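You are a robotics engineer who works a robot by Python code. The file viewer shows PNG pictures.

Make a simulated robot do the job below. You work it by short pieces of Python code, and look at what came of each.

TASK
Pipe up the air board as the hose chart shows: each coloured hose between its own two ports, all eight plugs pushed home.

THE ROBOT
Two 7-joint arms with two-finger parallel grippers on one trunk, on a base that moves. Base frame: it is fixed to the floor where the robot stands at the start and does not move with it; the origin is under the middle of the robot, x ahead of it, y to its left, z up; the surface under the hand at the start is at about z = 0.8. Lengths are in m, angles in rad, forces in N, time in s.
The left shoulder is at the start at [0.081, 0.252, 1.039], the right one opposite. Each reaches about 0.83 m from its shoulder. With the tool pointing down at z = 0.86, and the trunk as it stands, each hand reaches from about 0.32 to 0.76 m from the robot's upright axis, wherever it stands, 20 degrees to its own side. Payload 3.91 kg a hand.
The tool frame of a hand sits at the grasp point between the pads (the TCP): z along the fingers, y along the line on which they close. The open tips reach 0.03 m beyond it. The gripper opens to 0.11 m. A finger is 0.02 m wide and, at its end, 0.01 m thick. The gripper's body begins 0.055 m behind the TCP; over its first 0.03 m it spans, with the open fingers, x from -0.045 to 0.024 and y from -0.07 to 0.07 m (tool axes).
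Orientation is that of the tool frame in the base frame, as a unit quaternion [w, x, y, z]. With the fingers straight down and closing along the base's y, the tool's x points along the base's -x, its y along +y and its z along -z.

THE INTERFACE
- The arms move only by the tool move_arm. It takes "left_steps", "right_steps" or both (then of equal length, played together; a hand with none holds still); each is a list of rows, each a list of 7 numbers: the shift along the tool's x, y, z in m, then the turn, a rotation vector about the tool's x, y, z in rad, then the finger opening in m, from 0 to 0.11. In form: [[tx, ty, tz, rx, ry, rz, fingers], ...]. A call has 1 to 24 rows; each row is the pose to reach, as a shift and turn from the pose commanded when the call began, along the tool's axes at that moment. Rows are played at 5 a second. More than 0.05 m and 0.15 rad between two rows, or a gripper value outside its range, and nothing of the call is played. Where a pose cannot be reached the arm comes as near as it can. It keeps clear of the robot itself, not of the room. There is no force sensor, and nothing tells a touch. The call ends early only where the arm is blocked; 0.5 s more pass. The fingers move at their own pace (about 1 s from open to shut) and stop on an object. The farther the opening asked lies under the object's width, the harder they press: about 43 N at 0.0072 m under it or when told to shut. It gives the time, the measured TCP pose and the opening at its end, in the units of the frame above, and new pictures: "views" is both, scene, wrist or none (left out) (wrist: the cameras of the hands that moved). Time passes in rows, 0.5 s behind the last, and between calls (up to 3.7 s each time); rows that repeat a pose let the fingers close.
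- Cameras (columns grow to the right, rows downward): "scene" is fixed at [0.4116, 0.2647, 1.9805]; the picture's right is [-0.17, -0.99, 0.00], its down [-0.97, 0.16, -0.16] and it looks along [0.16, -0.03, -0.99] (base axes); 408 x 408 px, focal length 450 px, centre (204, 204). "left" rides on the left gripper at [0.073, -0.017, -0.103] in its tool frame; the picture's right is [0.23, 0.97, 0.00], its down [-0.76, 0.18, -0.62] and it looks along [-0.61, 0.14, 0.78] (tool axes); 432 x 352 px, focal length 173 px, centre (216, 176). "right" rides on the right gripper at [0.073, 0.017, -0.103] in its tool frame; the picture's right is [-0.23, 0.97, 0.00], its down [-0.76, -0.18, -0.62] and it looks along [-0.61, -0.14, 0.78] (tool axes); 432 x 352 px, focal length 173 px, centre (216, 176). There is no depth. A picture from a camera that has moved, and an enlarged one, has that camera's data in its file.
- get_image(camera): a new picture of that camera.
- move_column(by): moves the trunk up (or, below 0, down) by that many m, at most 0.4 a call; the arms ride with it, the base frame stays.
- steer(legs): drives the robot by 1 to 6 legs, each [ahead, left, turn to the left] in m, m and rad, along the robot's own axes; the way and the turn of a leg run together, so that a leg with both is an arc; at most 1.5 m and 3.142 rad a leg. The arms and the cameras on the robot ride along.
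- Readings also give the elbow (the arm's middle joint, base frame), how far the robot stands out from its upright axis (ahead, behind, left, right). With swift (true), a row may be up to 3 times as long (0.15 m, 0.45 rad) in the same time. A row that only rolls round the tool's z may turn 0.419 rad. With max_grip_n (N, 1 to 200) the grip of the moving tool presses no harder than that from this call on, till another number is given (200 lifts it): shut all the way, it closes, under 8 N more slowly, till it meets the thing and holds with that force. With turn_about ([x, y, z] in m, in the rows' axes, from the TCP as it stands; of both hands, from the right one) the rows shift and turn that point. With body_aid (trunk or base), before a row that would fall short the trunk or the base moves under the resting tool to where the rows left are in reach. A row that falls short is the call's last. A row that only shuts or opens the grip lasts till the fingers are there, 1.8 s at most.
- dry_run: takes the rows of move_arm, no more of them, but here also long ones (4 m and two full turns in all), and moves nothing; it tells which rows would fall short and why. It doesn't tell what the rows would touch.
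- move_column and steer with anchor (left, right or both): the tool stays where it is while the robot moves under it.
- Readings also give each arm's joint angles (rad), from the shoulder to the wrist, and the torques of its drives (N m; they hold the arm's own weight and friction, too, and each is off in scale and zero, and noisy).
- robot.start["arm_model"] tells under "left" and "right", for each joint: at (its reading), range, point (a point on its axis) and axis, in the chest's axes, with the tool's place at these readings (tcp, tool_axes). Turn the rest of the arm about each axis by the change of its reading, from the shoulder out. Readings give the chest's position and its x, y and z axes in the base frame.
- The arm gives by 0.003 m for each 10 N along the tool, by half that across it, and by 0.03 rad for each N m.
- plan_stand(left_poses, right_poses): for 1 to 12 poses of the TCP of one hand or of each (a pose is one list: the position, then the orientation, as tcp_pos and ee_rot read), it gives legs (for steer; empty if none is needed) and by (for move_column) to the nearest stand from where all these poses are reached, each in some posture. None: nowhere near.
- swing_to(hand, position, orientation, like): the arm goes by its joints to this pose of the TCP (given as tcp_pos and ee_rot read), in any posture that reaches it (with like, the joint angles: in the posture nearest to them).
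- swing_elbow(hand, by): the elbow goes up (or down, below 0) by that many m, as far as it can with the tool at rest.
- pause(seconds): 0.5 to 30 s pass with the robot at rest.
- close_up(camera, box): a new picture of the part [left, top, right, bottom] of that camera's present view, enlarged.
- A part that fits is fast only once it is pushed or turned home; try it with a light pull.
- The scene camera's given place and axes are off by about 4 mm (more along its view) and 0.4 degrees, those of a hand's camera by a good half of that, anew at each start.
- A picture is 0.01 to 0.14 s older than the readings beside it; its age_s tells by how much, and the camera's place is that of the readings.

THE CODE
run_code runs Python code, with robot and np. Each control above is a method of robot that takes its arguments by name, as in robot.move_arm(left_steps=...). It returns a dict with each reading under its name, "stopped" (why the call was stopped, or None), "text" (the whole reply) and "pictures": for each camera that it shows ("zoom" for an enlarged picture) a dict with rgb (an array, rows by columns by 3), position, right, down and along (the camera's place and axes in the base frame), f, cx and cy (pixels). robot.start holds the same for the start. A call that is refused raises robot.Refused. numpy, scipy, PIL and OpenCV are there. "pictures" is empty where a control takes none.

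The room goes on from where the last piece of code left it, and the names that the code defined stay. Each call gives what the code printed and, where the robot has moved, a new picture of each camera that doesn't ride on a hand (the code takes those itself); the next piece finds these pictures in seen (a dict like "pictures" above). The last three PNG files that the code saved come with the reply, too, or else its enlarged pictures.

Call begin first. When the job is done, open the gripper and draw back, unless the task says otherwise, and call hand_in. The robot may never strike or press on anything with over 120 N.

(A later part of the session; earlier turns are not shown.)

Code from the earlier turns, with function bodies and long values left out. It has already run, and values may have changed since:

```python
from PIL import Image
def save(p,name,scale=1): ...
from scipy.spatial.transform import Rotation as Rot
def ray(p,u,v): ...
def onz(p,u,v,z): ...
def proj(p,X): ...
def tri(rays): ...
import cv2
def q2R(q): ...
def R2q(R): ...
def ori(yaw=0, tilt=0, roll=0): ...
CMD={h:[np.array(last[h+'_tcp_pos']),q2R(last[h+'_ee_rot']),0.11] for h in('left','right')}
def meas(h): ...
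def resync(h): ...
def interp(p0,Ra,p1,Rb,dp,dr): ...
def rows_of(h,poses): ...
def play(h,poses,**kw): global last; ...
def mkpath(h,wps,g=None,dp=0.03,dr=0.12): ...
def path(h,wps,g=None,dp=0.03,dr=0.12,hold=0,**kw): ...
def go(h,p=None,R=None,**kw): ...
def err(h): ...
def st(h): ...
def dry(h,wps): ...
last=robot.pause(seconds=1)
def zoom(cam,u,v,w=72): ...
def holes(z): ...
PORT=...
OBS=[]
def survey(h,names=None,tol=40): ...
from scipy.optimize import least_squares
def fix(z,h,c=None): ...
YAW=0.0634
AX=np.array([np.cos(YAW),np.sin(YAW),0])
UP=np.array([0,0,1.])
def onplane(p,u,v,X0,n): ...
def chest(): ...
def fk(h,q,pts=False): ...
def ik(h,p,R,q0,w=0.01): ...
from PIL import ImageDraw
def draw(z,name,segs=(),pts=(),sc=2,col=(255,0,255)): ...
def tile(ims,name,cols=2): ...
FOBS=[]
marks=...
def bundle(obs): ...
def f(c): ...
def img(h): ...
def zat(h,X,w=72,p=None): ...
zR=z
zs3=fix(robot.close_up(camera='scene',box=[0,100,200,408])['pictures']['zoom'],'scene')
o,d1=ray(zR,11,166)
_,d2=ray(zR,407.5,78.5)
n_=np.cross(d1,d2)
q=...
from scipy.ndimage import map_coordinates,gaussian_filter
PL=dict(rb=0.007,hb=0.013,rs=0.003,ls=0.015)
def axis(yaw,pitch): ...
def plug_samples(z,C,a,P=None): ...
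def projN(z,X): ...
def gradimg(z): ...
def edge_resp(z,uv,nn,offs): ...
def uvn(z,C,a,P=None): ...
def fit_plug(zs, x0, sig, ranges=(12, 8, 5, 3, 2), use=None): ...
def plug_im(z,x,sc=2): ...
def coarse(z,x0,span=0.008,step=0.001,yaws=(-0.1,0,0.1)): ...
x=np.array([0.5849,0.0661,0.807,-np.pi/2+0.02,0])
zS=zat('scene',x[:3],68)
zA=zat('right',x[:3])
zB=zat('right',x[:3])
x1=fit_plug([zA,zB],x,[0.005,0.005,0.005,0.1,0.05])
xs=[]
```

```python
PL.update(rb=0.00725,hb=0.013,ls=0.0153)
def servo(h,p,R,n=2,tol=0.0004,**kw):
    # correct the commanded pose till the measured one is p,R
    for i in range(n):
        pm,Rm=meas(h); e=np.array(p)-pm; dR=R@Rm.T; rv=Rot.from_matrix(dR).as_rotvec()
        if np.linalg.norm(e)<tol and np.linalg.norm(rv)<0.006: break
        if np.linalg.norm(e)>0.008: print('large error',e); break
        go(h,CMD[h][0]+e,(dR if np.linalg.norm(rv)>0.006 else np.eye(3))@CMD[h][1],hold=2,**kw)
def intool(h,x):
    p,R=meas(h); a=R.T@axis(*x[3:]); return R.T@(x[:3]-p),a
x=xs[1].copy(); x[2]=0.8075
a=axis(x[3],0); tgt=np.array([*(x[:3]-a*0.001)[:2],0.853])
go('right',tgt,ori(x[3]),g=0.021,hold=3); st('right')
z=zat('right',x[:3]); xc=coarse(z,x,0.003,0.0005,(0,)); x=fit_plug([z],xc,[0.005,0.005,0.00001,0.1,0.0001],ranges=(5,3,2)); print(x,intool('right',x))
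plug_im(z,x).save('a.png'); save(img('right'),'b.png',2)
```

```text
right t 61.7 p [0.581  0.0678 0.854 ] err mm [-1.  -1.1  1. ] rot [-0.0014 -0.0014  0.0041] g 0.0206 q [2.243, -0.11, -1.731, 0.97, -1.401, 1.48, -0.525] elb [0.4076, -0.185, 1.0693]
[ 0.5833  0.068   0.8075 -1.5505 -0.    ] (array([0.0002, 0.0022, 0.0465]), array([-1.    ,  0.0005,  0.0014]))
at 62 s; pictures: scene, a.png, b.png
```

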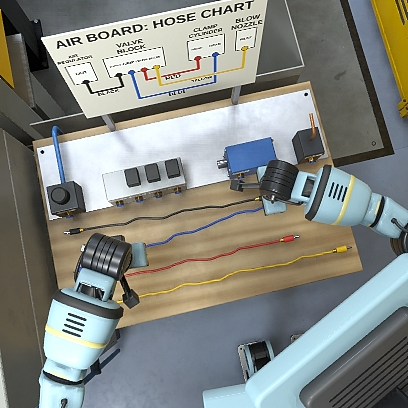

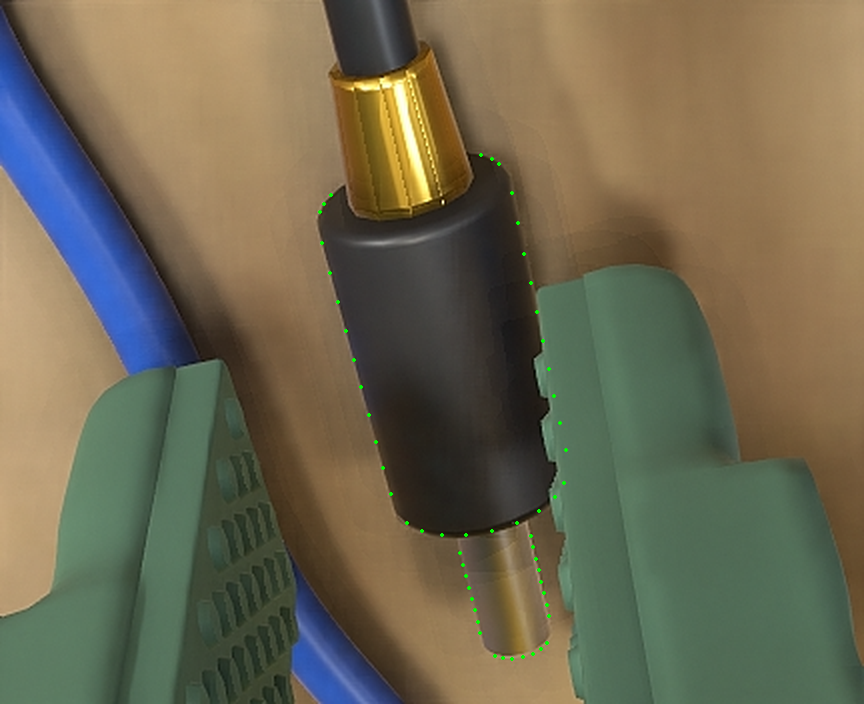

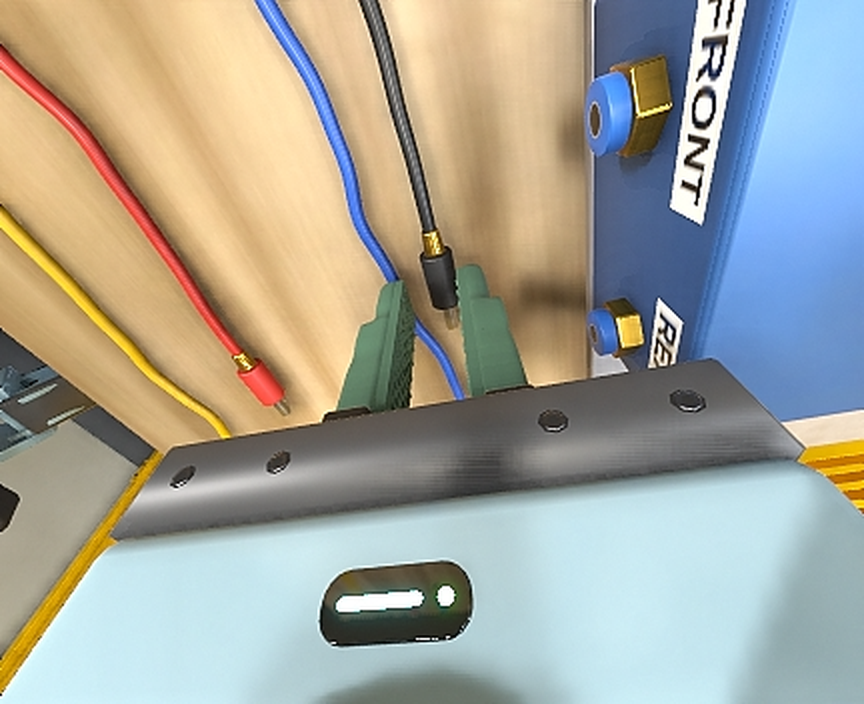

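```python
def rel(h,d=(0,0,0),rv=(0,0,0),**kw):
    p,R,_=CMD[h]; return go(h,p+R@np.array(d,float),R@Rot.from_rotvec(rv).as_matrix(),**kw)
def grip(h,g,n=1,**kw):
    p,R,_=CMD[h]; return play(h,[(p,R,g)]*n,**kw)
rel('right',(0.001,0.0027,0),hold=1)
rel('right',(0,0,0.0205),dp=0.006,hold=2); st('right')
z=zat('right',x[:3]); xc=coarse(z,x,0.003,0.0005,(0,)); x2=fit_plug([z],xc,[0.005,0.005,0.00001,0.1,0.0001],ranges=(5,3,2)); print(x2,intool('right',x2))
im1=plug_im(z,x2)
grip('right',0.0,2); st('right')
z=zat('right',x[:3]); x3=fit_plug([z],x2,[0.005,0.005,0.00001,0.1,0.0001],ranges=(8,5,3,2)); print(x3,intool('right',x3))
tile([im1,plug_im(z,x3)],'a.png')
```

```text
right t 63.5 p [0.5858 0.069  0.8337] err mm [ 1.2 -1.   1.2] rot [-0.0014 -0.0014  0.0041] g 0.0206 q [2.206, -0.126, -1.747, 0.934, -1.421, 1.456, -0.545] elb [0.4061, -0.1826, 1.0528]
[ 0.5833  0.0675  0.8075 -1.5583 -0.    ] (array([-0.0014, -0.0026,  0.0262]), array([-1.    , -0.0073,  0.0014]))
right t 64.5 p [0.5857 0.0689 0.8335] err mm [ 1.1 -1.1  1. ] rot [-0.0028 -0.0029 -0.0016] g 0.0134 q [2.206, -0.127, -1.747, 0.934, -1.421, 1.456, -0.539] elb [0.4061, -0.1826, 1.0528]
[ 0.5835  0.0671  0.8075 -1.5441 -0.    ] (array([-0.0017, -0.0023,  0.026 ]), array([-0.9999,  0.0125,  0.0029]))
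at 65 s; pictures: scene, a.png
```

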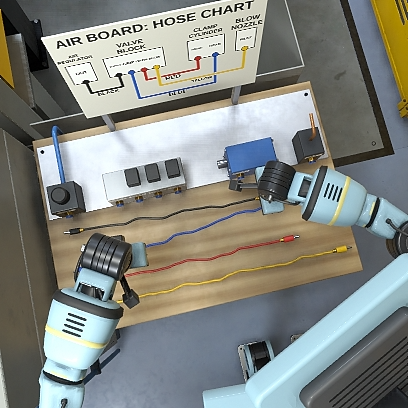

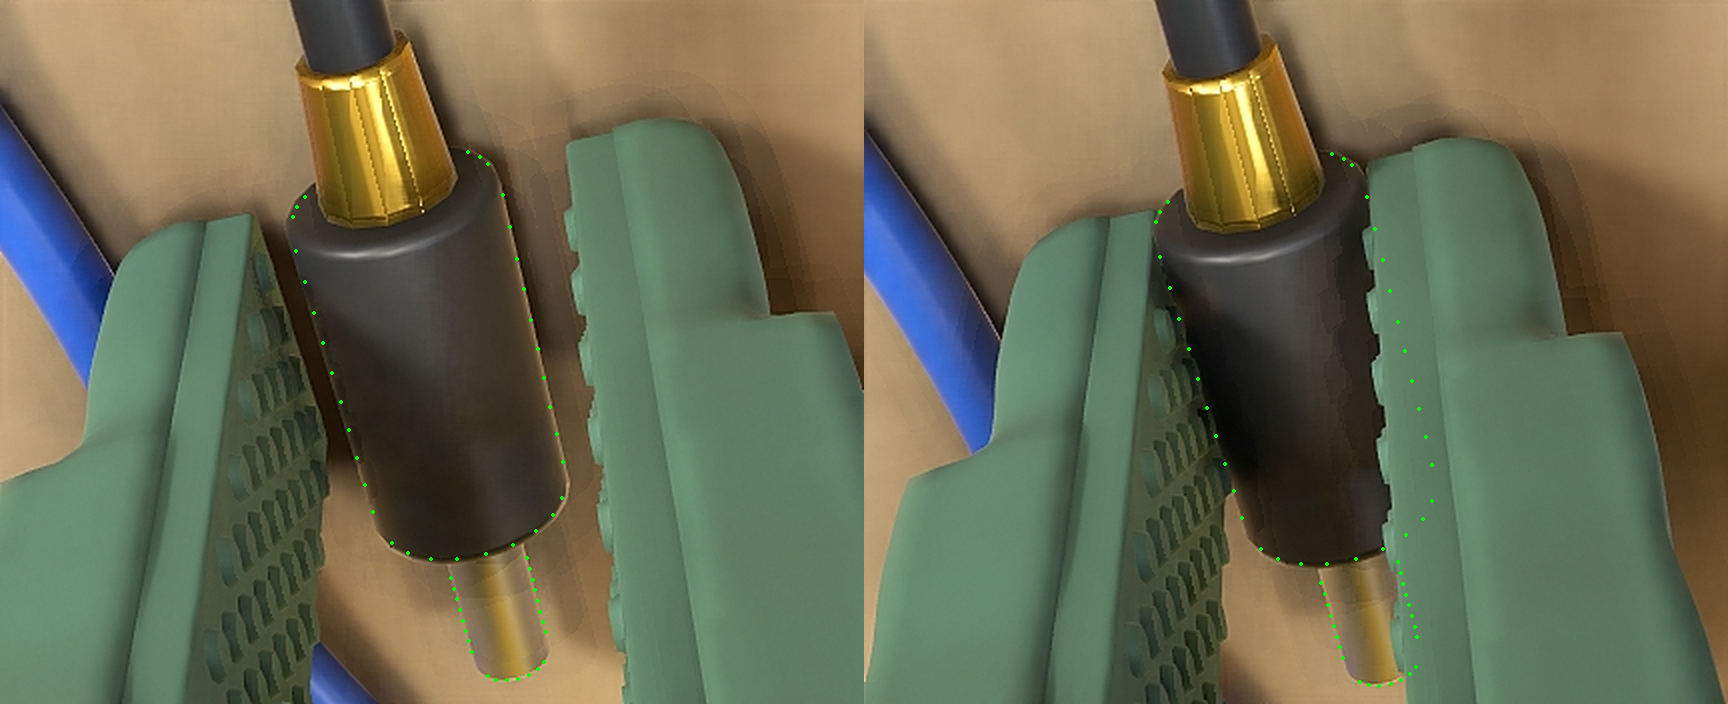

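```python
CT={}
for h in('left','right'):
    seen_t=set(); D=[];RR=[]
    for o in OBS:
        if o['h']==h and o['t'] not in seen_t:
            seen_t.add(o['t']); p,R=o['tcp']; zz=fix(o['z'],h,np.zeros(6)); C=np.array([zz['right'],zz['down'],zz['along']]).T
            D.append(R.T@(np.array(o['z']['position'])-p)); RR.append(R.T@C)
    D=np.array(D); Rm=Rot.from_matrix(RR).mean()
    print(h,D.mean(0),D.std(0)*1000,((Rot.from_matrix(RR)*Rm.inv()).as_rotvec()).std(0)); print((D*1000).round(1)); print(Rm.as_matrix().T)
    CT[h]=(D.mean(0),Rm.as_matrix())
r=robot.get_image(camera='right'); pp=r['pictures']['right']; p,R=meas('right'); print(R.T@(pp['position']-p)); print(r.keys())
```

```text
left [ 0.0729 -0.0177 -0.1029] [0.9564 1.0194 1.1522] [0.001  0.0012 0.0009]
[[  73.9  -17.7 -102.1]
 [  73.9  -18.2 -103. ]
 [  73.3  -18.5 -102.6]
 [  73.8  -16.7 -101.8]
 [  72.4  -18.5 -101.5]
 [  72.2  -18.5 -102.2]
 [  74.3  -18.4 -104.8]
 [  72.5  -18.6 -103.2]
 [  70.7  -15.2 -103.4]
 [  73.   -17.3 -102.3]
 [  71.9  -18.9 -105.6]
 [  72.9  -17.3 -101.8]
 [  73.1  -16.8 -102.8]]
[[ 0.2275  0.9738  0.0002]
 [-0.7611  0.1779 -0.6237]
 [-0.6074  0.1418  0.7816]]
right [ 0.0725  0.018  -0.1029] [0.9108 0.8195 0.4903] [0.002  0.0007 0.0012]
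[[  72.    17.2 -103.6]
 [  71.8   18.5 -102.9]
 [  72.7   17.  -101.9]
 [  72.    18.7 -103.2]
 [  73.6   18.8 -103.2]
 [  73.6   18.7 -102.8]
 [  71.    16.7 -103.3]
 [  73.5   18.4 -102.6]]
[[-0.2259  0.9741  0.0005]
 [-0.7621 -0.1765 -0.6229]
 [-0.6067 -0.1411  0.7823]]
[ 0.0735  0.0161 -0.103 ]
dict_keys(['stopped', 'text', 'taken', 'pictures'])
at 65 s; pictures: none, as the robot has not moved
```

```python
def orth(C): U,_,Vt=np.linalg.svd(C); return U@Vt
CN={'left':(np.array([0.0728,-0.0173,-0.1029]),orth(np.array([[0.2267,0.974,0],[-0.7616,0.1773,-0.6233],[-0.607,0.1414,0.782]]).T)),
    'right':(np.array([0.0728,0.0173,-0.1029]),orth(np.array([[-0.2267,0.974,0],[-0.7616,-0.1773,-0.6233],[-0.607,-0.1414,0.782]]).T))}
def tool_of(raw,h):
    C=orth(np.array([raw['right'],raw['down'],raw['along']]).T); R=C@CN[h][1].T
    return np.array(raw['position'])-R@CN[h][0],R
def meas(h): return tool_of(robot.get_image(camera=h)['pictures'][h],h)
k=0
for (h,s_),uvs in marks.items():
    for x_ in (0.01,-0.01):
        p,R=tool_of(FOBS[k]['z'],h); FOBS[k]['X']=p+R@np.array([x_,s_*0.055,0.03]); k+=1
s=bundle(OBS); st('right'); st('left')
z=zat('right',x[:3]); xc=coarse(z,x,0.003,0.0005,(0,)); x3=fit_plug([z],xc,[0.005,0.005,0.00001,0.1,0.0001],ranges=(5,3,2)); print(x3,intool('right',x3))
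go('right',CMD['right'][0]+np.array([0,0,0.02]),dp=0.01,hold=1)
for tgt in [((0.56,0.12,0.85),ori(-1.2)),((0.56,0.12,0.833),ori(-1.2)),((0.54,0.13,0.833),ori(-1.2)),((0.53,0.135,0.833),ori(-0.9))]:
    dry('right',[tgt])
q=np.array(last['left_joint angles'])
for pos,R in [((0.56,0.12,0.833),ori(-1.2)),((0.54,0.13,0.833),ori(-1.2)),((0.53,0.15,0.833),ori(-1.2)),((0.56,0.16,0.833),ori(-1.2))]:
    q1,e=ik('left',np.array(pos),R,q,0.02); print(pos,q1.round(2),round(e,4),fk('left',q1,True)[2][3])
save(img('right'),'a.png',2)
```

```text
OUT [0.607  0.5654 0.8496] [0.59 0.53 0.77]
SUPPLY [0.6147 0.436  0.8501] [0.4  0.36 0.57]
GRIP [0.6179 0.3865 0.8499] [0.39 0.35 0.54]
OPEN [0.6212 0.3369 0.8497] [0.41 0.36 0.54]
BLOW [0.6242 0.2872 0.8499] [0.46 0.38 0.55]
FRONT [0.6349 0.1231 0.8495] [0.51 0.37 0.59]
REAR [0.6397 0.0535 0.8492] [0.55 0.36 0.68]
INLET [ 0.6474 -0.0659  0.8491] [0.56 0.51 0.68]
{'left': array([-0.0024, -0.    , -0.0012,  0.0006, -0.001 , -0.0013]), 'right': array([-0.0017,  0.0005,  0.0029,  0.0018, -0.0012,  0.0053]), 'scene': array([ 0.004 , -0.    ,  0.0057, -0.0018,  0.0041, -0.0072])}
finger res px [ 3.3 -0.5  2.8  3.8  0.4 -1.6 -1.8  1.4  1.4 -3.2  3.4  1.7 -1.3 -0.9 -1.7  2.7]
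right t 64.5 p [0.5844 0.0699 0.8334] err mm [-0.2 -0.1  0.9] rot [ 0.0004 -0.0009 -0.0005] g 0.0134 q [2.206, -0.127, -1.747, 0.934, -1.421, 1.456, -0.539] elb [0.4061, -0.1826, 1.0528]
left t 64.5 p [0.4702 0.4198 0.9996] err mm [ 0.2 -0.2 -0.4] rot [ 0.0045 -0.0006  0.0035] g 0.0253 q [0.038, 2.039, 0.7, 1.782, 1.974, -1.583, 0.494] elb [0.1876, 0.5389, 1.1756]
[ 0.5843  0.0678  0.8075 -1.5449 -0.    ] (array([-0.0021, -0.0002,  0.0259]), array([-0.9999,  0.0107, -0.0004]))
every row is in reach
every row is in reach
every row is in reach
every row is in reach
(0.56, 0.12, 0.833) [-1.03  2.52  1.57  1.73  1.53 -1.47 -0.1 ] 0.4275 [0.3672 0.4229 1.0306]
(0.54, 0.13, 0.833) [-1.03  2.52  1.57  1.76  1.53 -1.5  -0.06] 0.2671 [0.3672 0.4229 1.0305]
(0.53, 0.15, 0.833) [-1.03  2.52  1.57  1.76  1.53 -1.53 -0.07] 0.0786 [0.3672 0.4229 1.0312]
(0.56, 0.16, 0.833) [-1.03  2.52  1.57  1.66  1.53 -1.52 -0.16] 0.1483 [0.3672 0.4229 1.0314]
at 65 s; pictures: scene, a.png
```

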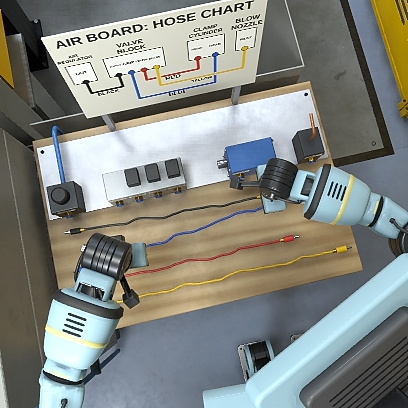

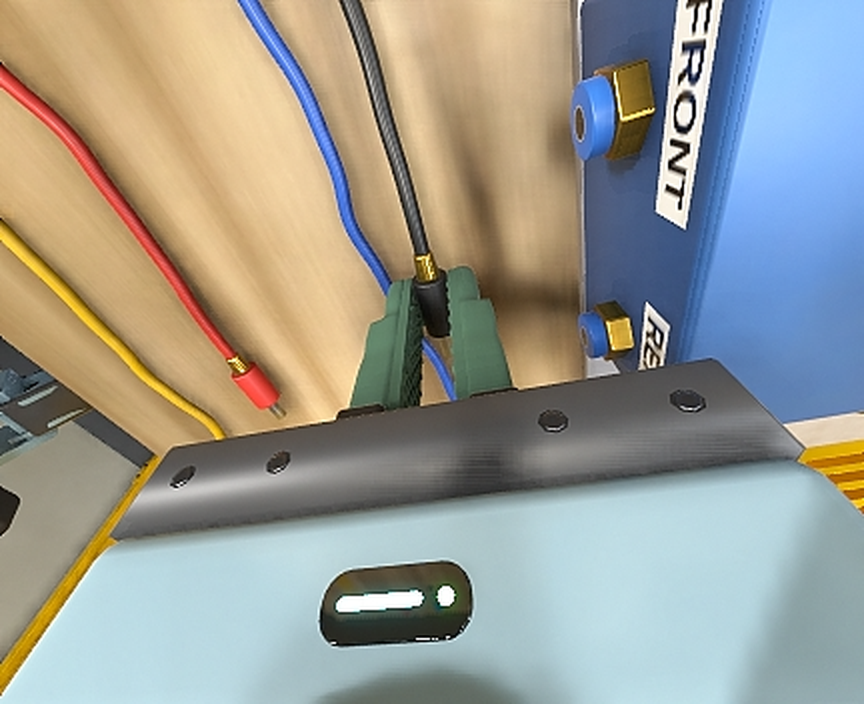

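```python
dry('right',[((0.586,0.118,0.85),ori(-1.45)),((0.586,0.118,0.833),ori(-1.45))])
dry('right',[((0.56,0.118,0.875),ori(YAW)),((0.623,0.122,0.875),ori(YAW))])
ok=go('right',(0.586,0.113,0.852),ori(-1.45),dp=0.012,hold=2); st('right')
save(zat('scene',(0.56,0.3,0.81),260),'a.png',2)
```

```text
right hand would fall short: row 1, 2 (row 1: the arm would meet the robot's body; short by 0.021 m and 0.052 rad; no clear posture reaches the last pose from here; it does with the base 0.1 m ahead and 0.0 to the left; it does with the tool turned by [0.209, -0.157, 0.0] rad about the base axes; with body_aid the robot looks for a place from which the rows are in reach)
right hand would fall short: row 2 (row 2: the arm would meet the robot's body; short by 0.063 m and 0.035 rad; no clear posture reaches the last pose from here; it does with the base 0.1 m ahead and 0.0 to the left; it does with the tool turned by [0.401, -0.349, 0.0] rad about the base axes; with body_aid the robot looks for a place from which the rows are in reach)
right t 66.4 p [0.5847 0.0979 0.852 ] err mm [ -1.3 -15.1  -0. ] rot [-0.0018  0.0023 -0.0442] g 0.0134 q [2.224, -0.232, -1.723, 0.789, -1.405, 1.503, -0.639] elb [0.3974, -0.1467, 1.0619]
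at 66 s; pictures: scene, a.png
```

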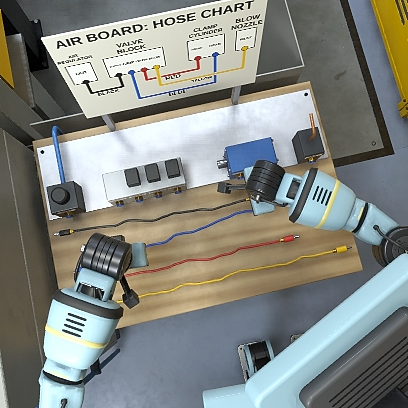

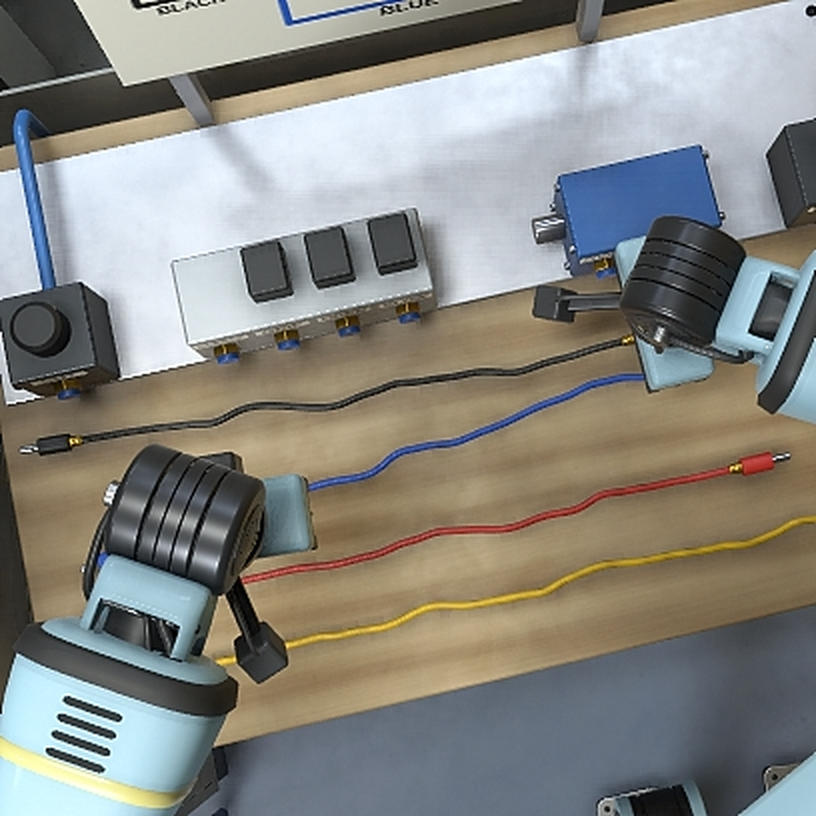

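```python
resync('right'); CMD['right'][2]=0.0
for uv in[(530,475),(640,415),(815,358)]: print('blue',onz(zS,uv[0]/2,uv[1]/2,0.803))
ok=go('right',(0.601,0.0,0.852),ori(-1.53),dp=0.012,hold=2); st('right')
save(zat('scene',(0.56,0.3,0.81),290),'a.png',2)
save(img('right'),'b.png',2)
```

```text
blue [0.5664 0.0418 0.803 ]
blue [0.5757 0.0154 0.803 ]
blue [ 0.5821 -0.0251  0.803 ]
right t 68.7 p [0.6031 0.0002 0.8526] err mm [2.1 0.2 0.6] rot [ 0.0005 -0.0023  0.0081] g 0.0134 q [2.239, 0.063, -1.728, 1.079, -1.426, 1.478, -0.618] elb [0.4146, -0.2437, 1.0684]
at 69 s; pictures: scene, a.png, b.png
```

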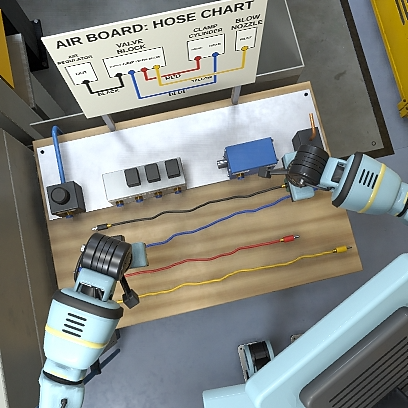

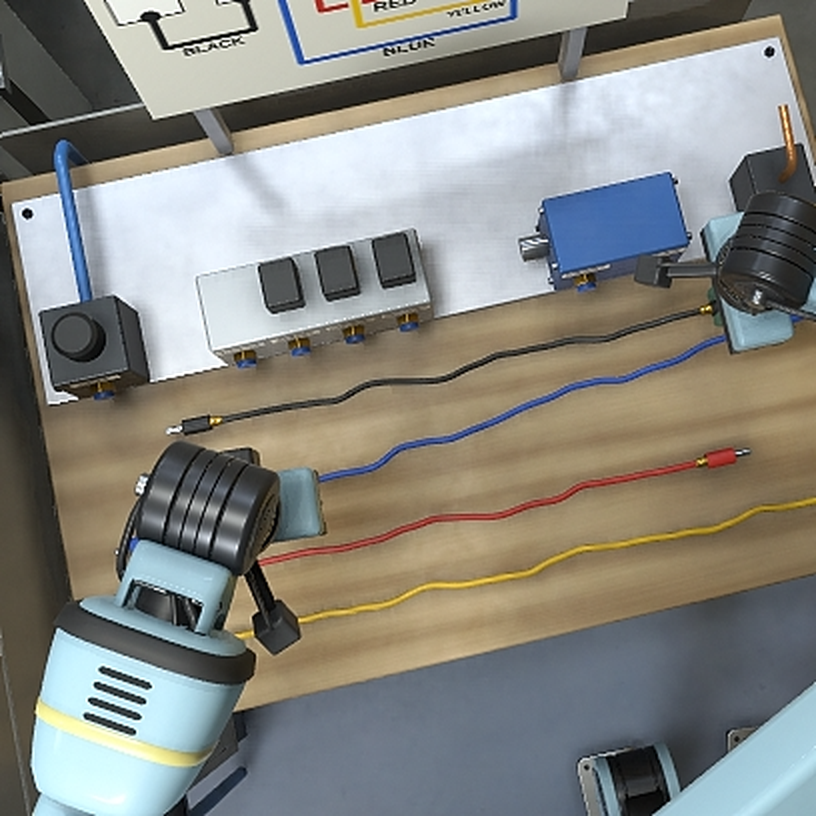

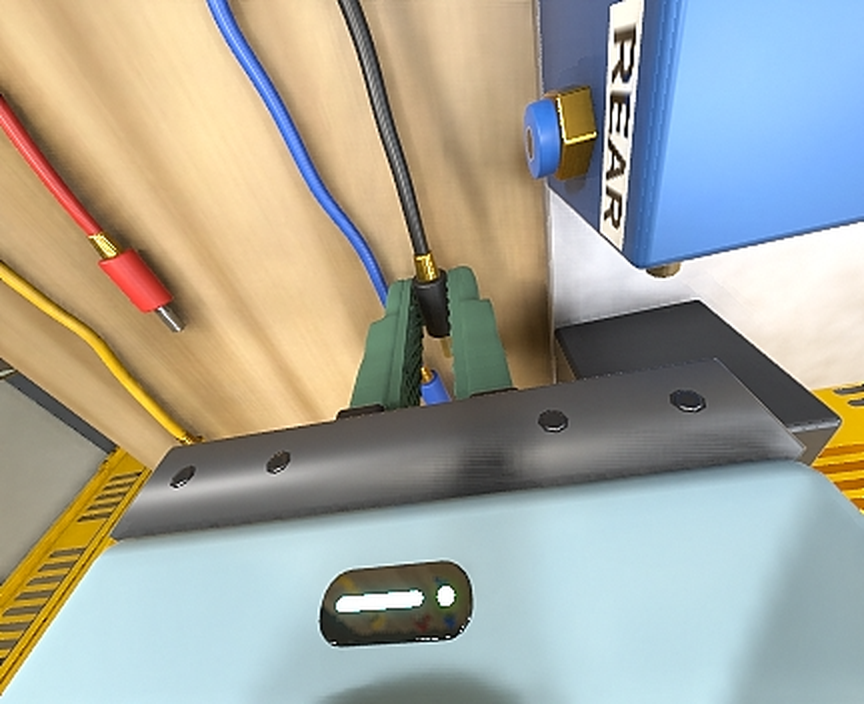

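```python
go('right',CMD['right'][0]+np.array([0,0,-0.0175]),dp=0.006,hold=1); st('right')
grip('right',0.021); go('right',CMD['right'][0]+np.array([-0.002,0,0.06]),dp=0.02)
path('right',[((0.55,0.0,0.95),ori(-1.0)),((0.48,-0.05,1.0),ori(0))]); 
zw=zat('scene',(0.56,0.3,0.81),290)
def scene_plug(C,yaw,span=0.008,yaws=(-0.3,-0.15,0,0.15,0.3)):
    x=np.array([C[0],C[1],0.8075,yaw,0]); z=zat('scene',x[:3],68)
    xc=coarse(z,x,span,0.001,yaws); x=fit_plug([z],xc,[0.005,0.005,0.00001,0.1,0.0001],ranges=(5,3,2)); return x,z
def hand_plug(h,x,span=0.005,step=0.0007,yaws=(-0.05,0,0.05)):
    z=zat(h,x[:3]); xc=coarse(z,x,span,step,yaws); x=fit_plug([z],xc,[0.005,0.005,0.00001,0.1,0.0001],ranges=(5,3,2)); return x,z
x,zS=scene_plug(onz(zw,197/2,424/2,0.8075),1.62); print(x)
dry('left',[((x[0]-0.02,x[1],0.93),ori(x[3])),((x[0],x[1],0.833),ori(x[3])),((0.56,0.55,0.875),ori(YAW)),((0.596,0.565,0.875),ori(YAW))])
path('left',[((x[0]-0.03,x[1]-0.02,0.95),ori(x[3])),((x[0],x[1],0.90),ori(x[3]))],g=0.026,hold=3); st('left'); print(last['stands out'])
x,z=hand_plug('left',x); print(x)
plug_im(zS,x).save('b.png'); tile([plug_im(z,x),draw(img('left'),None)],'a.png')
```

```text
right t 69.6 p [ 0.6022 -0.0004  0.8349] err mm [ 1.2 -0.4  0.4] rot [ 0.0009 -0.0026  0.0059] g 0.0134 q [2.213, 0.065, -1.74, 1.084, -1.443, 1.452, -0.613] elb [0.4147, -0.2457, 1.0569]
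[ 0.5752  0.4954  0.8075  1.6111 -0.    ]
every row is in reach
left t 78.8 p [0.5746 0.4942 0.9011] err mm [-0.6 -1.2  1.1] rot [-0.0013  0.0031  0.0003] g 0.0253 q [-0.312, 2.269, 0.559, 1.25, 2.128, -1.306, 1.696] elb [0.2725, 0.4975, 1.1555]
[0.632, 0.316, 0.575, 0.402]
[ 0.5756  0.4953  0.8075  1.6191 -0.    ]
at 79 s; pictures: scene, b.png, a.png
```

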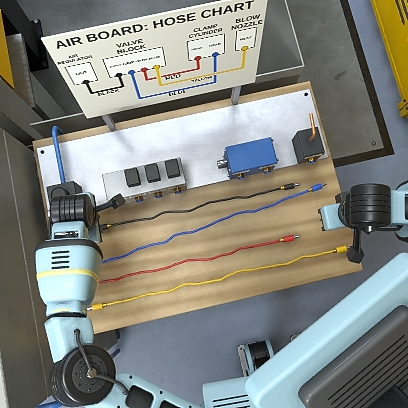

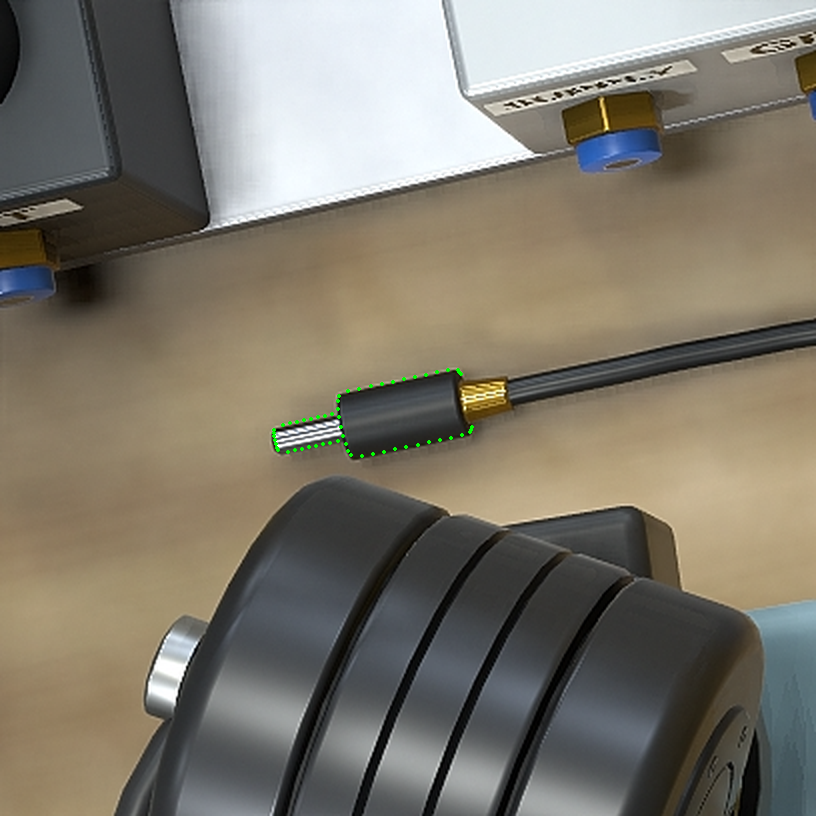

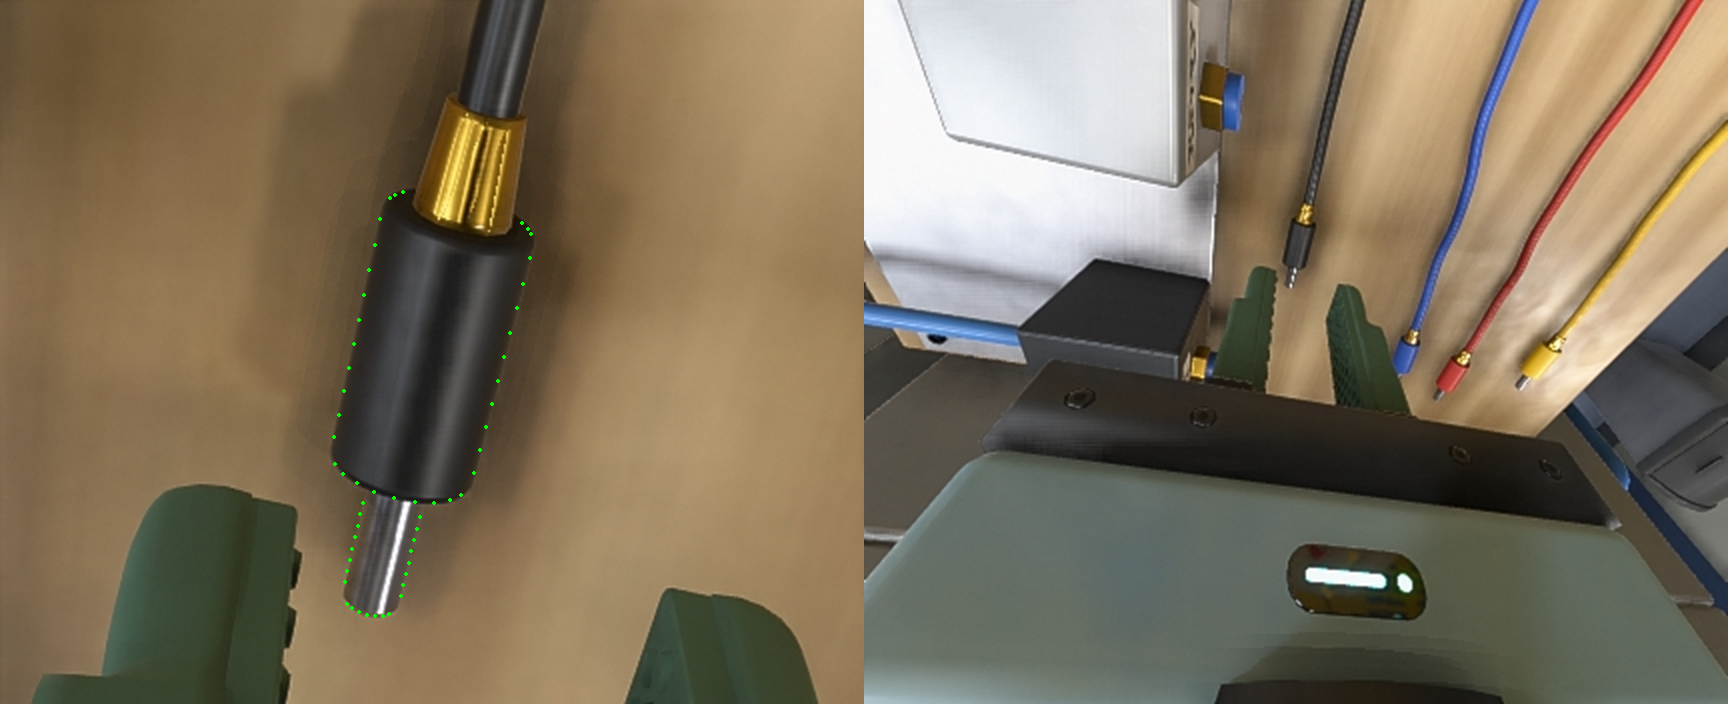

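```python
def goto_meas(h,p,R,**kw):
    # move so that the measured pose becomes p,R (keeps the present command offset)
    pm,Rm=meas(h); dR=R@Rm.T
    return go(h,CMD[h][0]+(np.array(p)-pm),dR@CMD[h][1],**kw)
HELD={}
def pick(h,x,g=0.024,zt=0.8325,fwd=0.002,side=0.0):
    a=axis(x[3],0)
    goto_meas(h,[*(x[:3]-a*fwd)[:2],0.853],ori(x[3]),g=g,dp=0.02,hold=3)
    x,z=hand_plug(h,x,0.003,0.0005,(0,)); print('mid',x,intool(h,x)); a=axis(x[3],0); l=np.cross(UP,a)
    goto_meas(h,[*(x[:3]-a*fwd+l*side)[:2],zt],ori(x[3]),dp=0.006,hold=3)
    x,z=hand_plug(h,x,0.002,0.0005,(0,)); print('low',x,intool(h,x),meas(h)[0]); im1=plug_im(z,x)
    grip(h,0.0,2); print('width',last[h+'_grip_width'])
    p,R=meas(h); c=R.T@(x[:3]-p); c[1]=0
    x=np.array([*(p+R@c),np.arctan2(-R[1,0],-R[0,0]),0])
    z=zat(h,x[:3]); x=fit_plug([z],x,[0.003,0.003,0.00001,0.02,0.0001],ranges=(8,5,3,2)); HELD[h]=intool(h,x); print('held',HELD[h])
    tile([im1,plug_im(z,x)],'a.png'); return x
def heldx(h):
    p,R=meas(h); C=p+R@HELD[h][0]; a=R@HELD[h][1]; return np.array([*C,np.arctan2(a[1],a[0]),np.arcsin(a[2])])
x=pick('left',x)
go('left',CMD['left'][0]+np.array([-0.01,0,0.043]),dp=0.012,hold=2)
x=heldx('left'); z=zat('left',x[:3]); plug_im(z,x).save('b.png')
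save(zat('scene',(0.56,0.3,0.81),290),'c.png',2)
```

```text
mid [ 0.5767  0.4962  0.8075  1.6176 -0.    ] (array([-0.0035, -0.0004,  0.0449]), array([-1.    , -0.0023,  0.002 ]))
low [ 0.5765  0.4952  0.8075  1.6193 -0.    ] (array([0.    , 0.0006, 0.024 ]), array([-1.    , -0.0022,  0.0041])) [0.5771 0.4951 0.8315]
width 0.0134
held (array([ 0.    , -0.0003,  0.0241]), array([-1.    , -0.0074,  0.004 ]))
at 84 s; pictures: scene, a.png, b.png, c.png
```

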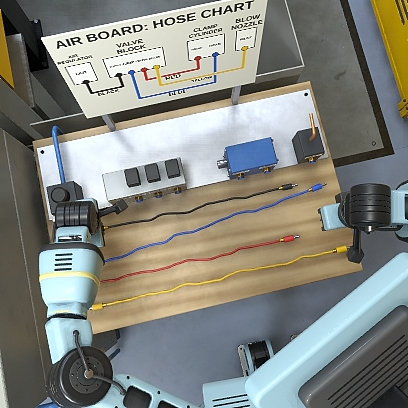

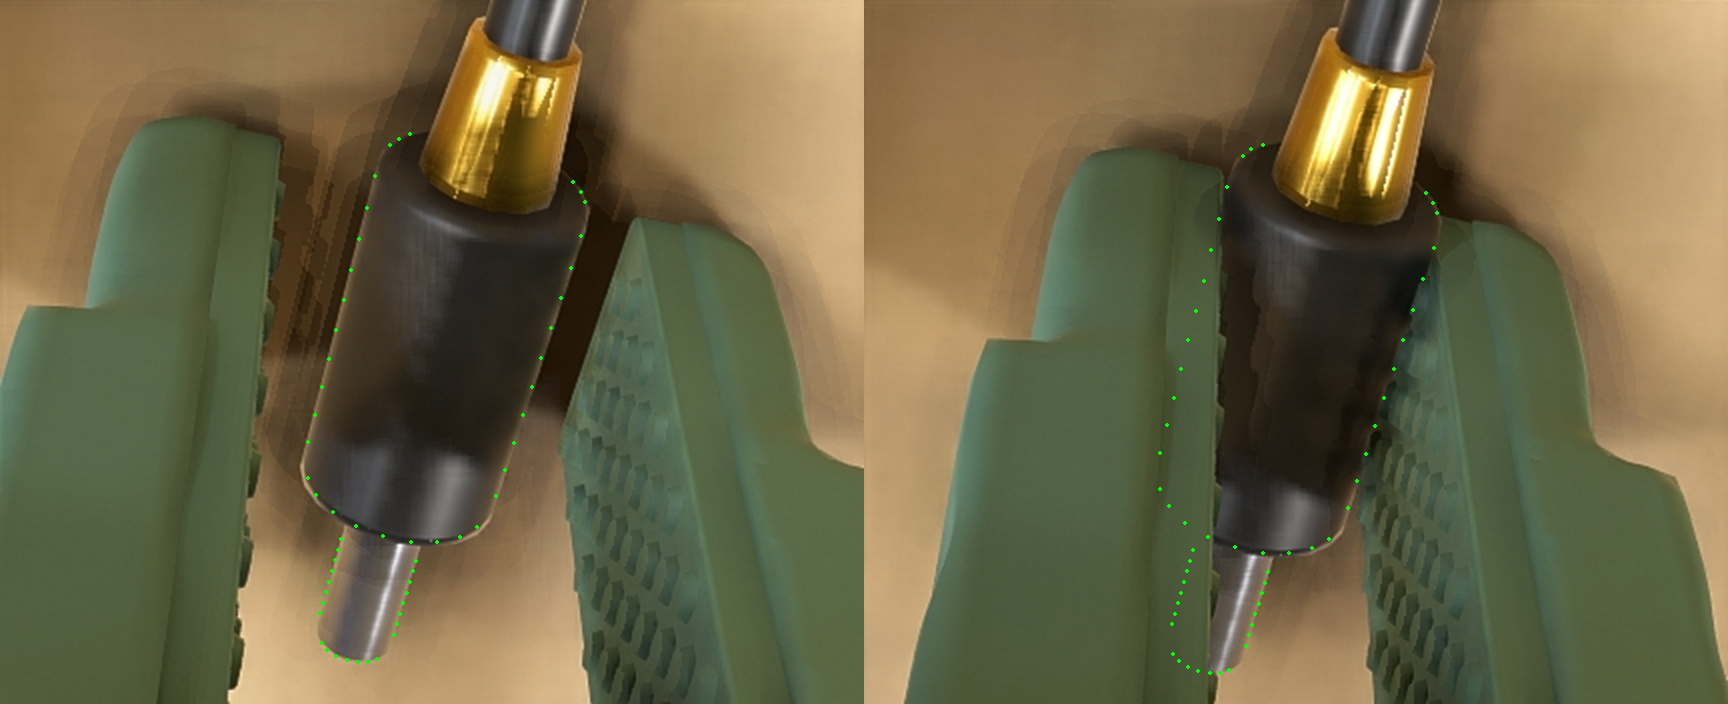

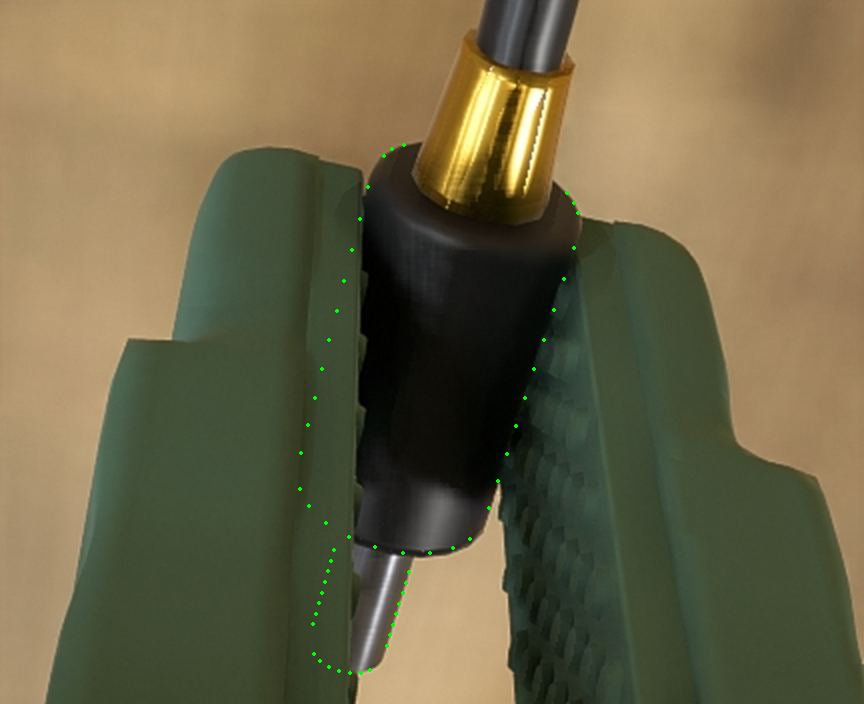

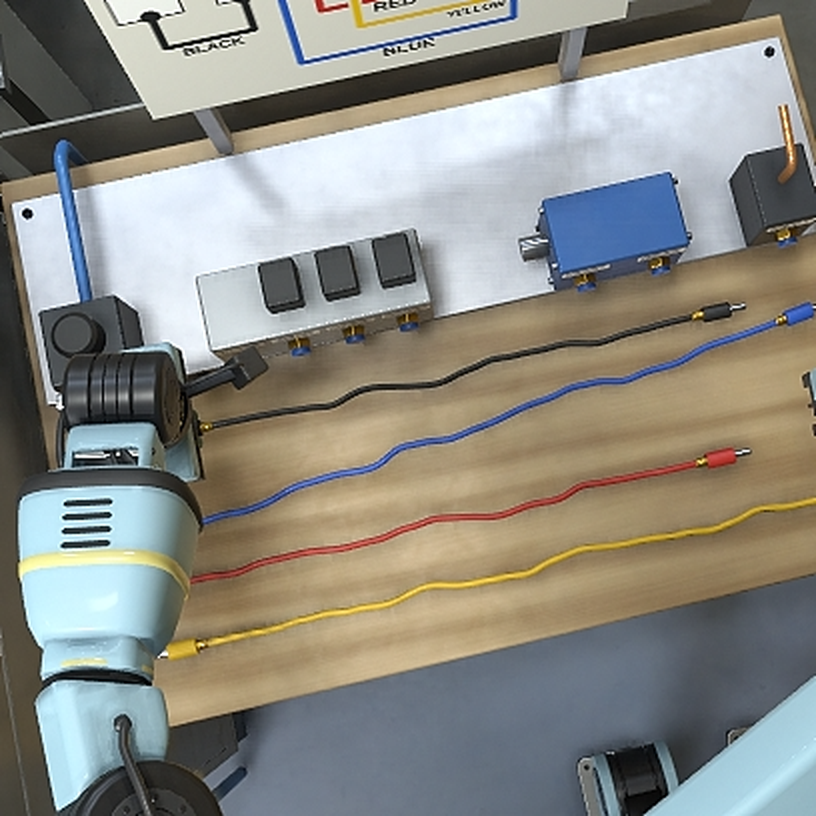

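```python
TIP=PL['hb']+PL['ls']
def pose_for(h,n,gap,off=np.zeros(3)):
    # tool pose that puts the stem's tip `gap` before the mouth of port n, on its axis
    c,a=HELD[h]; pitch=np.arctan2(-a[2],-a[0]); R=ori(YAW,-pitch)
    return PORT[n]+off-AX*(gap+TIP)-R@c,R
p,R=pose_for('left','OUT',0.015); print(p,R@HELD['left'][1])
path('left',[((0.55,0.535,0.875),ori(0.8)),((0.545,0.555,0.875),R),(p,R)],dp=0.015,dr=0.08,hold=3); st('left'); print(last['stands out'])
x=heldx('left'); z=zat('left',x[:3]+AX*0.02); im=plug_im(z,x)
tile([im,draw(img('left'),None,pts=[PORT['OUT']])],'a.png')
save(zat('scene',(0.52,0.3,0.81),290),'c.png',2)
```

```text
[0.5637 0.5629 0.8737] [0.9984 0.0559 0.    ]
left t 89.3 p [0.5641 0.562  0.874 ] err mm [ 0.4 -0.9  0.2] rot [ 0.0016 -0.002   0.0036] g 0.0134 q [-0.44, 2.147, 0.698, 1.126, 2.011, -1.342, 0.019] elb [0.2631, 0.5211, 1.1191]
[0.61, 0.316, 0.62, 0.402]
at 89 s; pictures: scene, a.png, c.png
```

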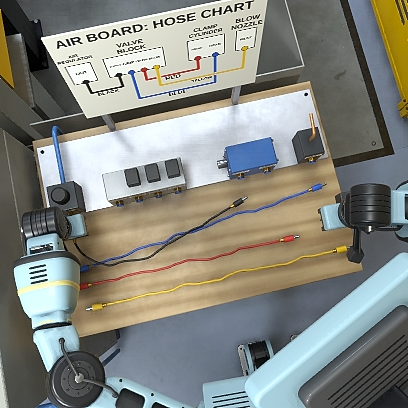

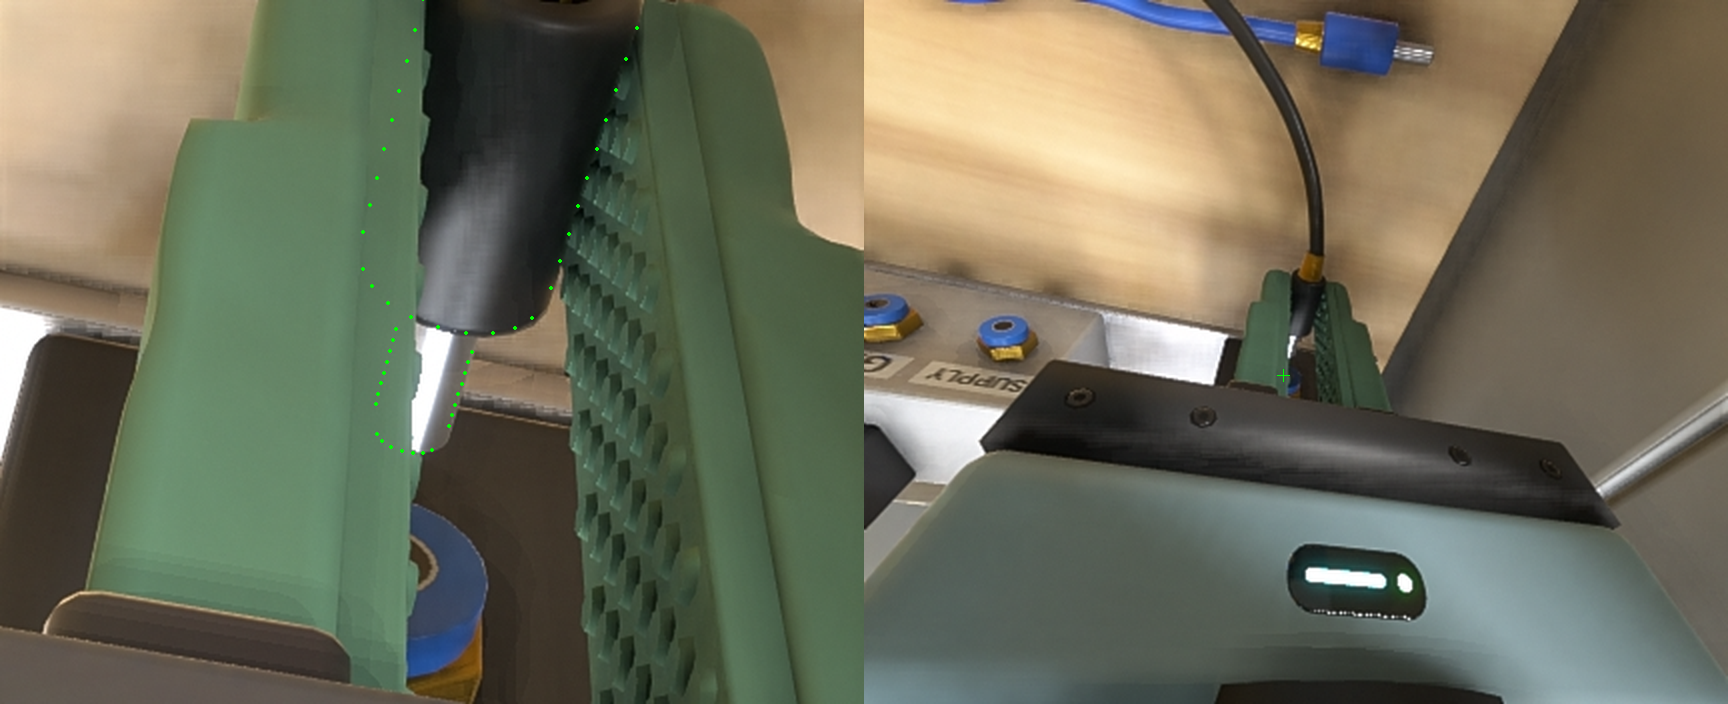

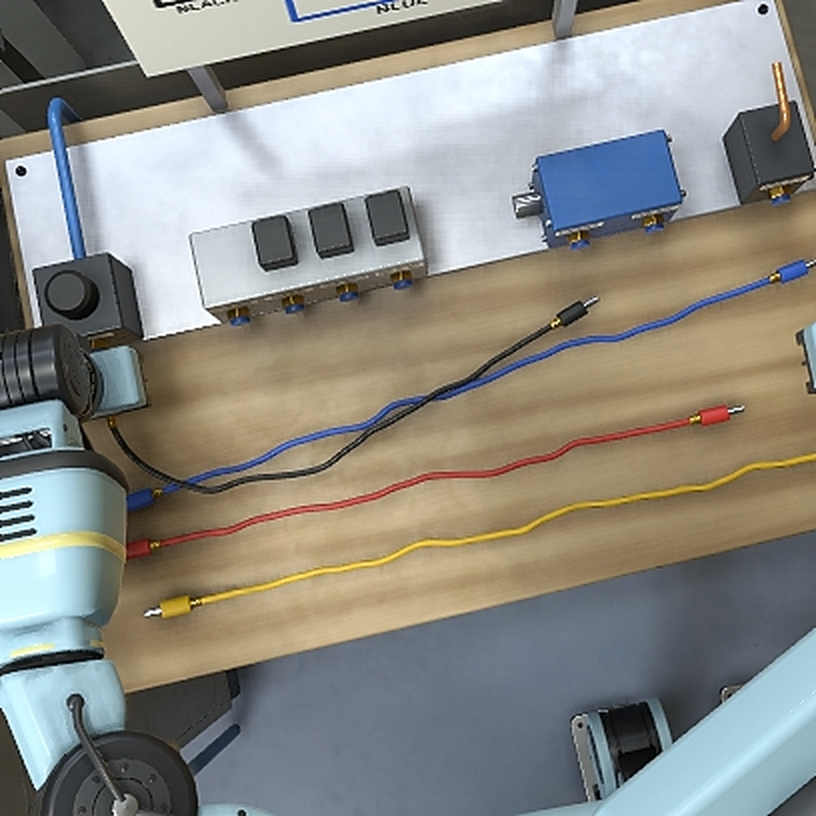

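```python
dry('right',[((0.5,0.05,0.98),ori(1.0,0.5)),((0.565,0.16,0.95),ori(1.5,0.7))])
dry('right',[((0.5,0.05,0.98),ori(1.0,0.5)),((0.565,0.16,0.95),ori(1.3,0.7))])
print(last['right_joint angles'])
PR=dict(ro=0.009,rh=0.0043,ln=0.005)
def port_samples(z,P):
    w=np.array(z['position'])-P; wp=w-(w@AX)*AX; D=np.linalg.norm(wp); e1=wp/D; e2=np.cross(AX,e1)
    X=[];T=[];O=[]
    th=np.arccos(PR['ro']/D)
    for t in np.linspace(th+0.05,2*np.pi-th-0.05,30):
        rr=np.cos(t)*e1+np.sin(t)*e2; X.append(P+PR['ro']*rr); T.append(np.cross(AX,rr)); O.append(rr)
    for sg in(-1,1):
        rr=np.cos(th)*e1+sg*np.sin(th)*e2
        for s_ in(0.001,0.002,0.003,0.004): X.append(P+PR['ro']*rr+AX*s_); T.append(AX); O.append(rr)
    for t in np.linspace(0,2*np.pi,24,endpoint=False):
        rr=np.cos(t)*e1+np.sin(t)*e2; X.append(P+PR['rh']*rr); T.append(np.cross(AX,rr)); O.append(-rr)
    X,T,O=map(np.array,(X,T,O)); uv=projN(z,X); t=projN(z,X+T*1e-4)-uv; t/=np.linalg.norm(t,axis=1)[:,None]
    nn=np.stack([-t[:,1],t[:,0]],1); o=projN(z,X+O*1e-4)-uv; nn*=np.sign((nn*o).sum(1))[:,None]
    return uv,nn
def fit_port(z,P,span=25):
    G=gradimg(z); bl=np.clip((G[...,2]-G[...,0])/(G[...,2]+G[...,0]+25),0,0.38)
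    gr=((G[...,1]>G[...,0]*1.12+2)&(G[...,1]>G[...,2]*1.05)).astype(np.uint8); gr=cv2.dilate(cv2.morphologyEx(gr,cv2.MORPH_OPEN,np.ones((3,3),np.uint8)),np.ones((5,5),np.uint8)).astype(float)
    uv,nn=port_samples(z,P); S=lambda A,Q: map_coordinates(A,[Q[...,1]-0.5,Q[...,0]-0.5],order=1,mode='nearest')
    def score(D):
        Q=uv[None]+D[:,None,:]; return (np.clip(S(bl,Q-nn*1.3)-S(bl,Q+nn*1.3),0,1)*(1-S(gr,Q)))
    d=np.zeros(2)
    for sp,stp in((span,1),(1.5,0.1)):
        g_=np.arange(-sp,sp+1e-6,stp); D=d+np.stack(np.meshgrid(g_,g_),-1).reshape(-1,2); d=D[score(D).sum(1).argmax()]
    w=score(d[None])[0]
    return proj(z,P)+d,uv+d,w
def port_im(im,uv,w,sc=2):
    d=ImageDraw.Draw(im)
    for (u,v),k in zip(uv*sc,w): d.ellipse([u-1.2,v-1.2,u+1.2,v+1.2],fill=(255,0,0) if k>0.05 else (255,255,0))
    return im
ims=[]
for n in('SUPPLY','OUT'):
    z=zat('left',PORT[n]); c,uv,w=fit_port(z,PORT[n]); print(n,c-proj(z,PORT[n])); ims.append(port_im(draw(z,None),uv,w))
tile(ims,'a.png')
```

```text
right hand would fall short: row 2 (row 2: joint 7 at its end (1 is at the shoulder); short by 0.068 m and 0.279 rad; another posture of the arm reaches the last pose; with body_aid the robot looks for a place from which the rows are in reach)
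right hand would fall short: row 2 (row 2: joint 7 at its end (1 is at the shoulder); short by 0.033 m and 0.087 rad; another posture of the arm reaches the last pose; with body_aid the robot looks for a place from which the rows are in reach)
[2.468, 0.358, -1.497, 1.67, -1.26, 1.714, -1.803]
SUPPLY [19.3  3.9]
OUT [0.4 0.9]
at 89 s; pictures: scene, a.png
```

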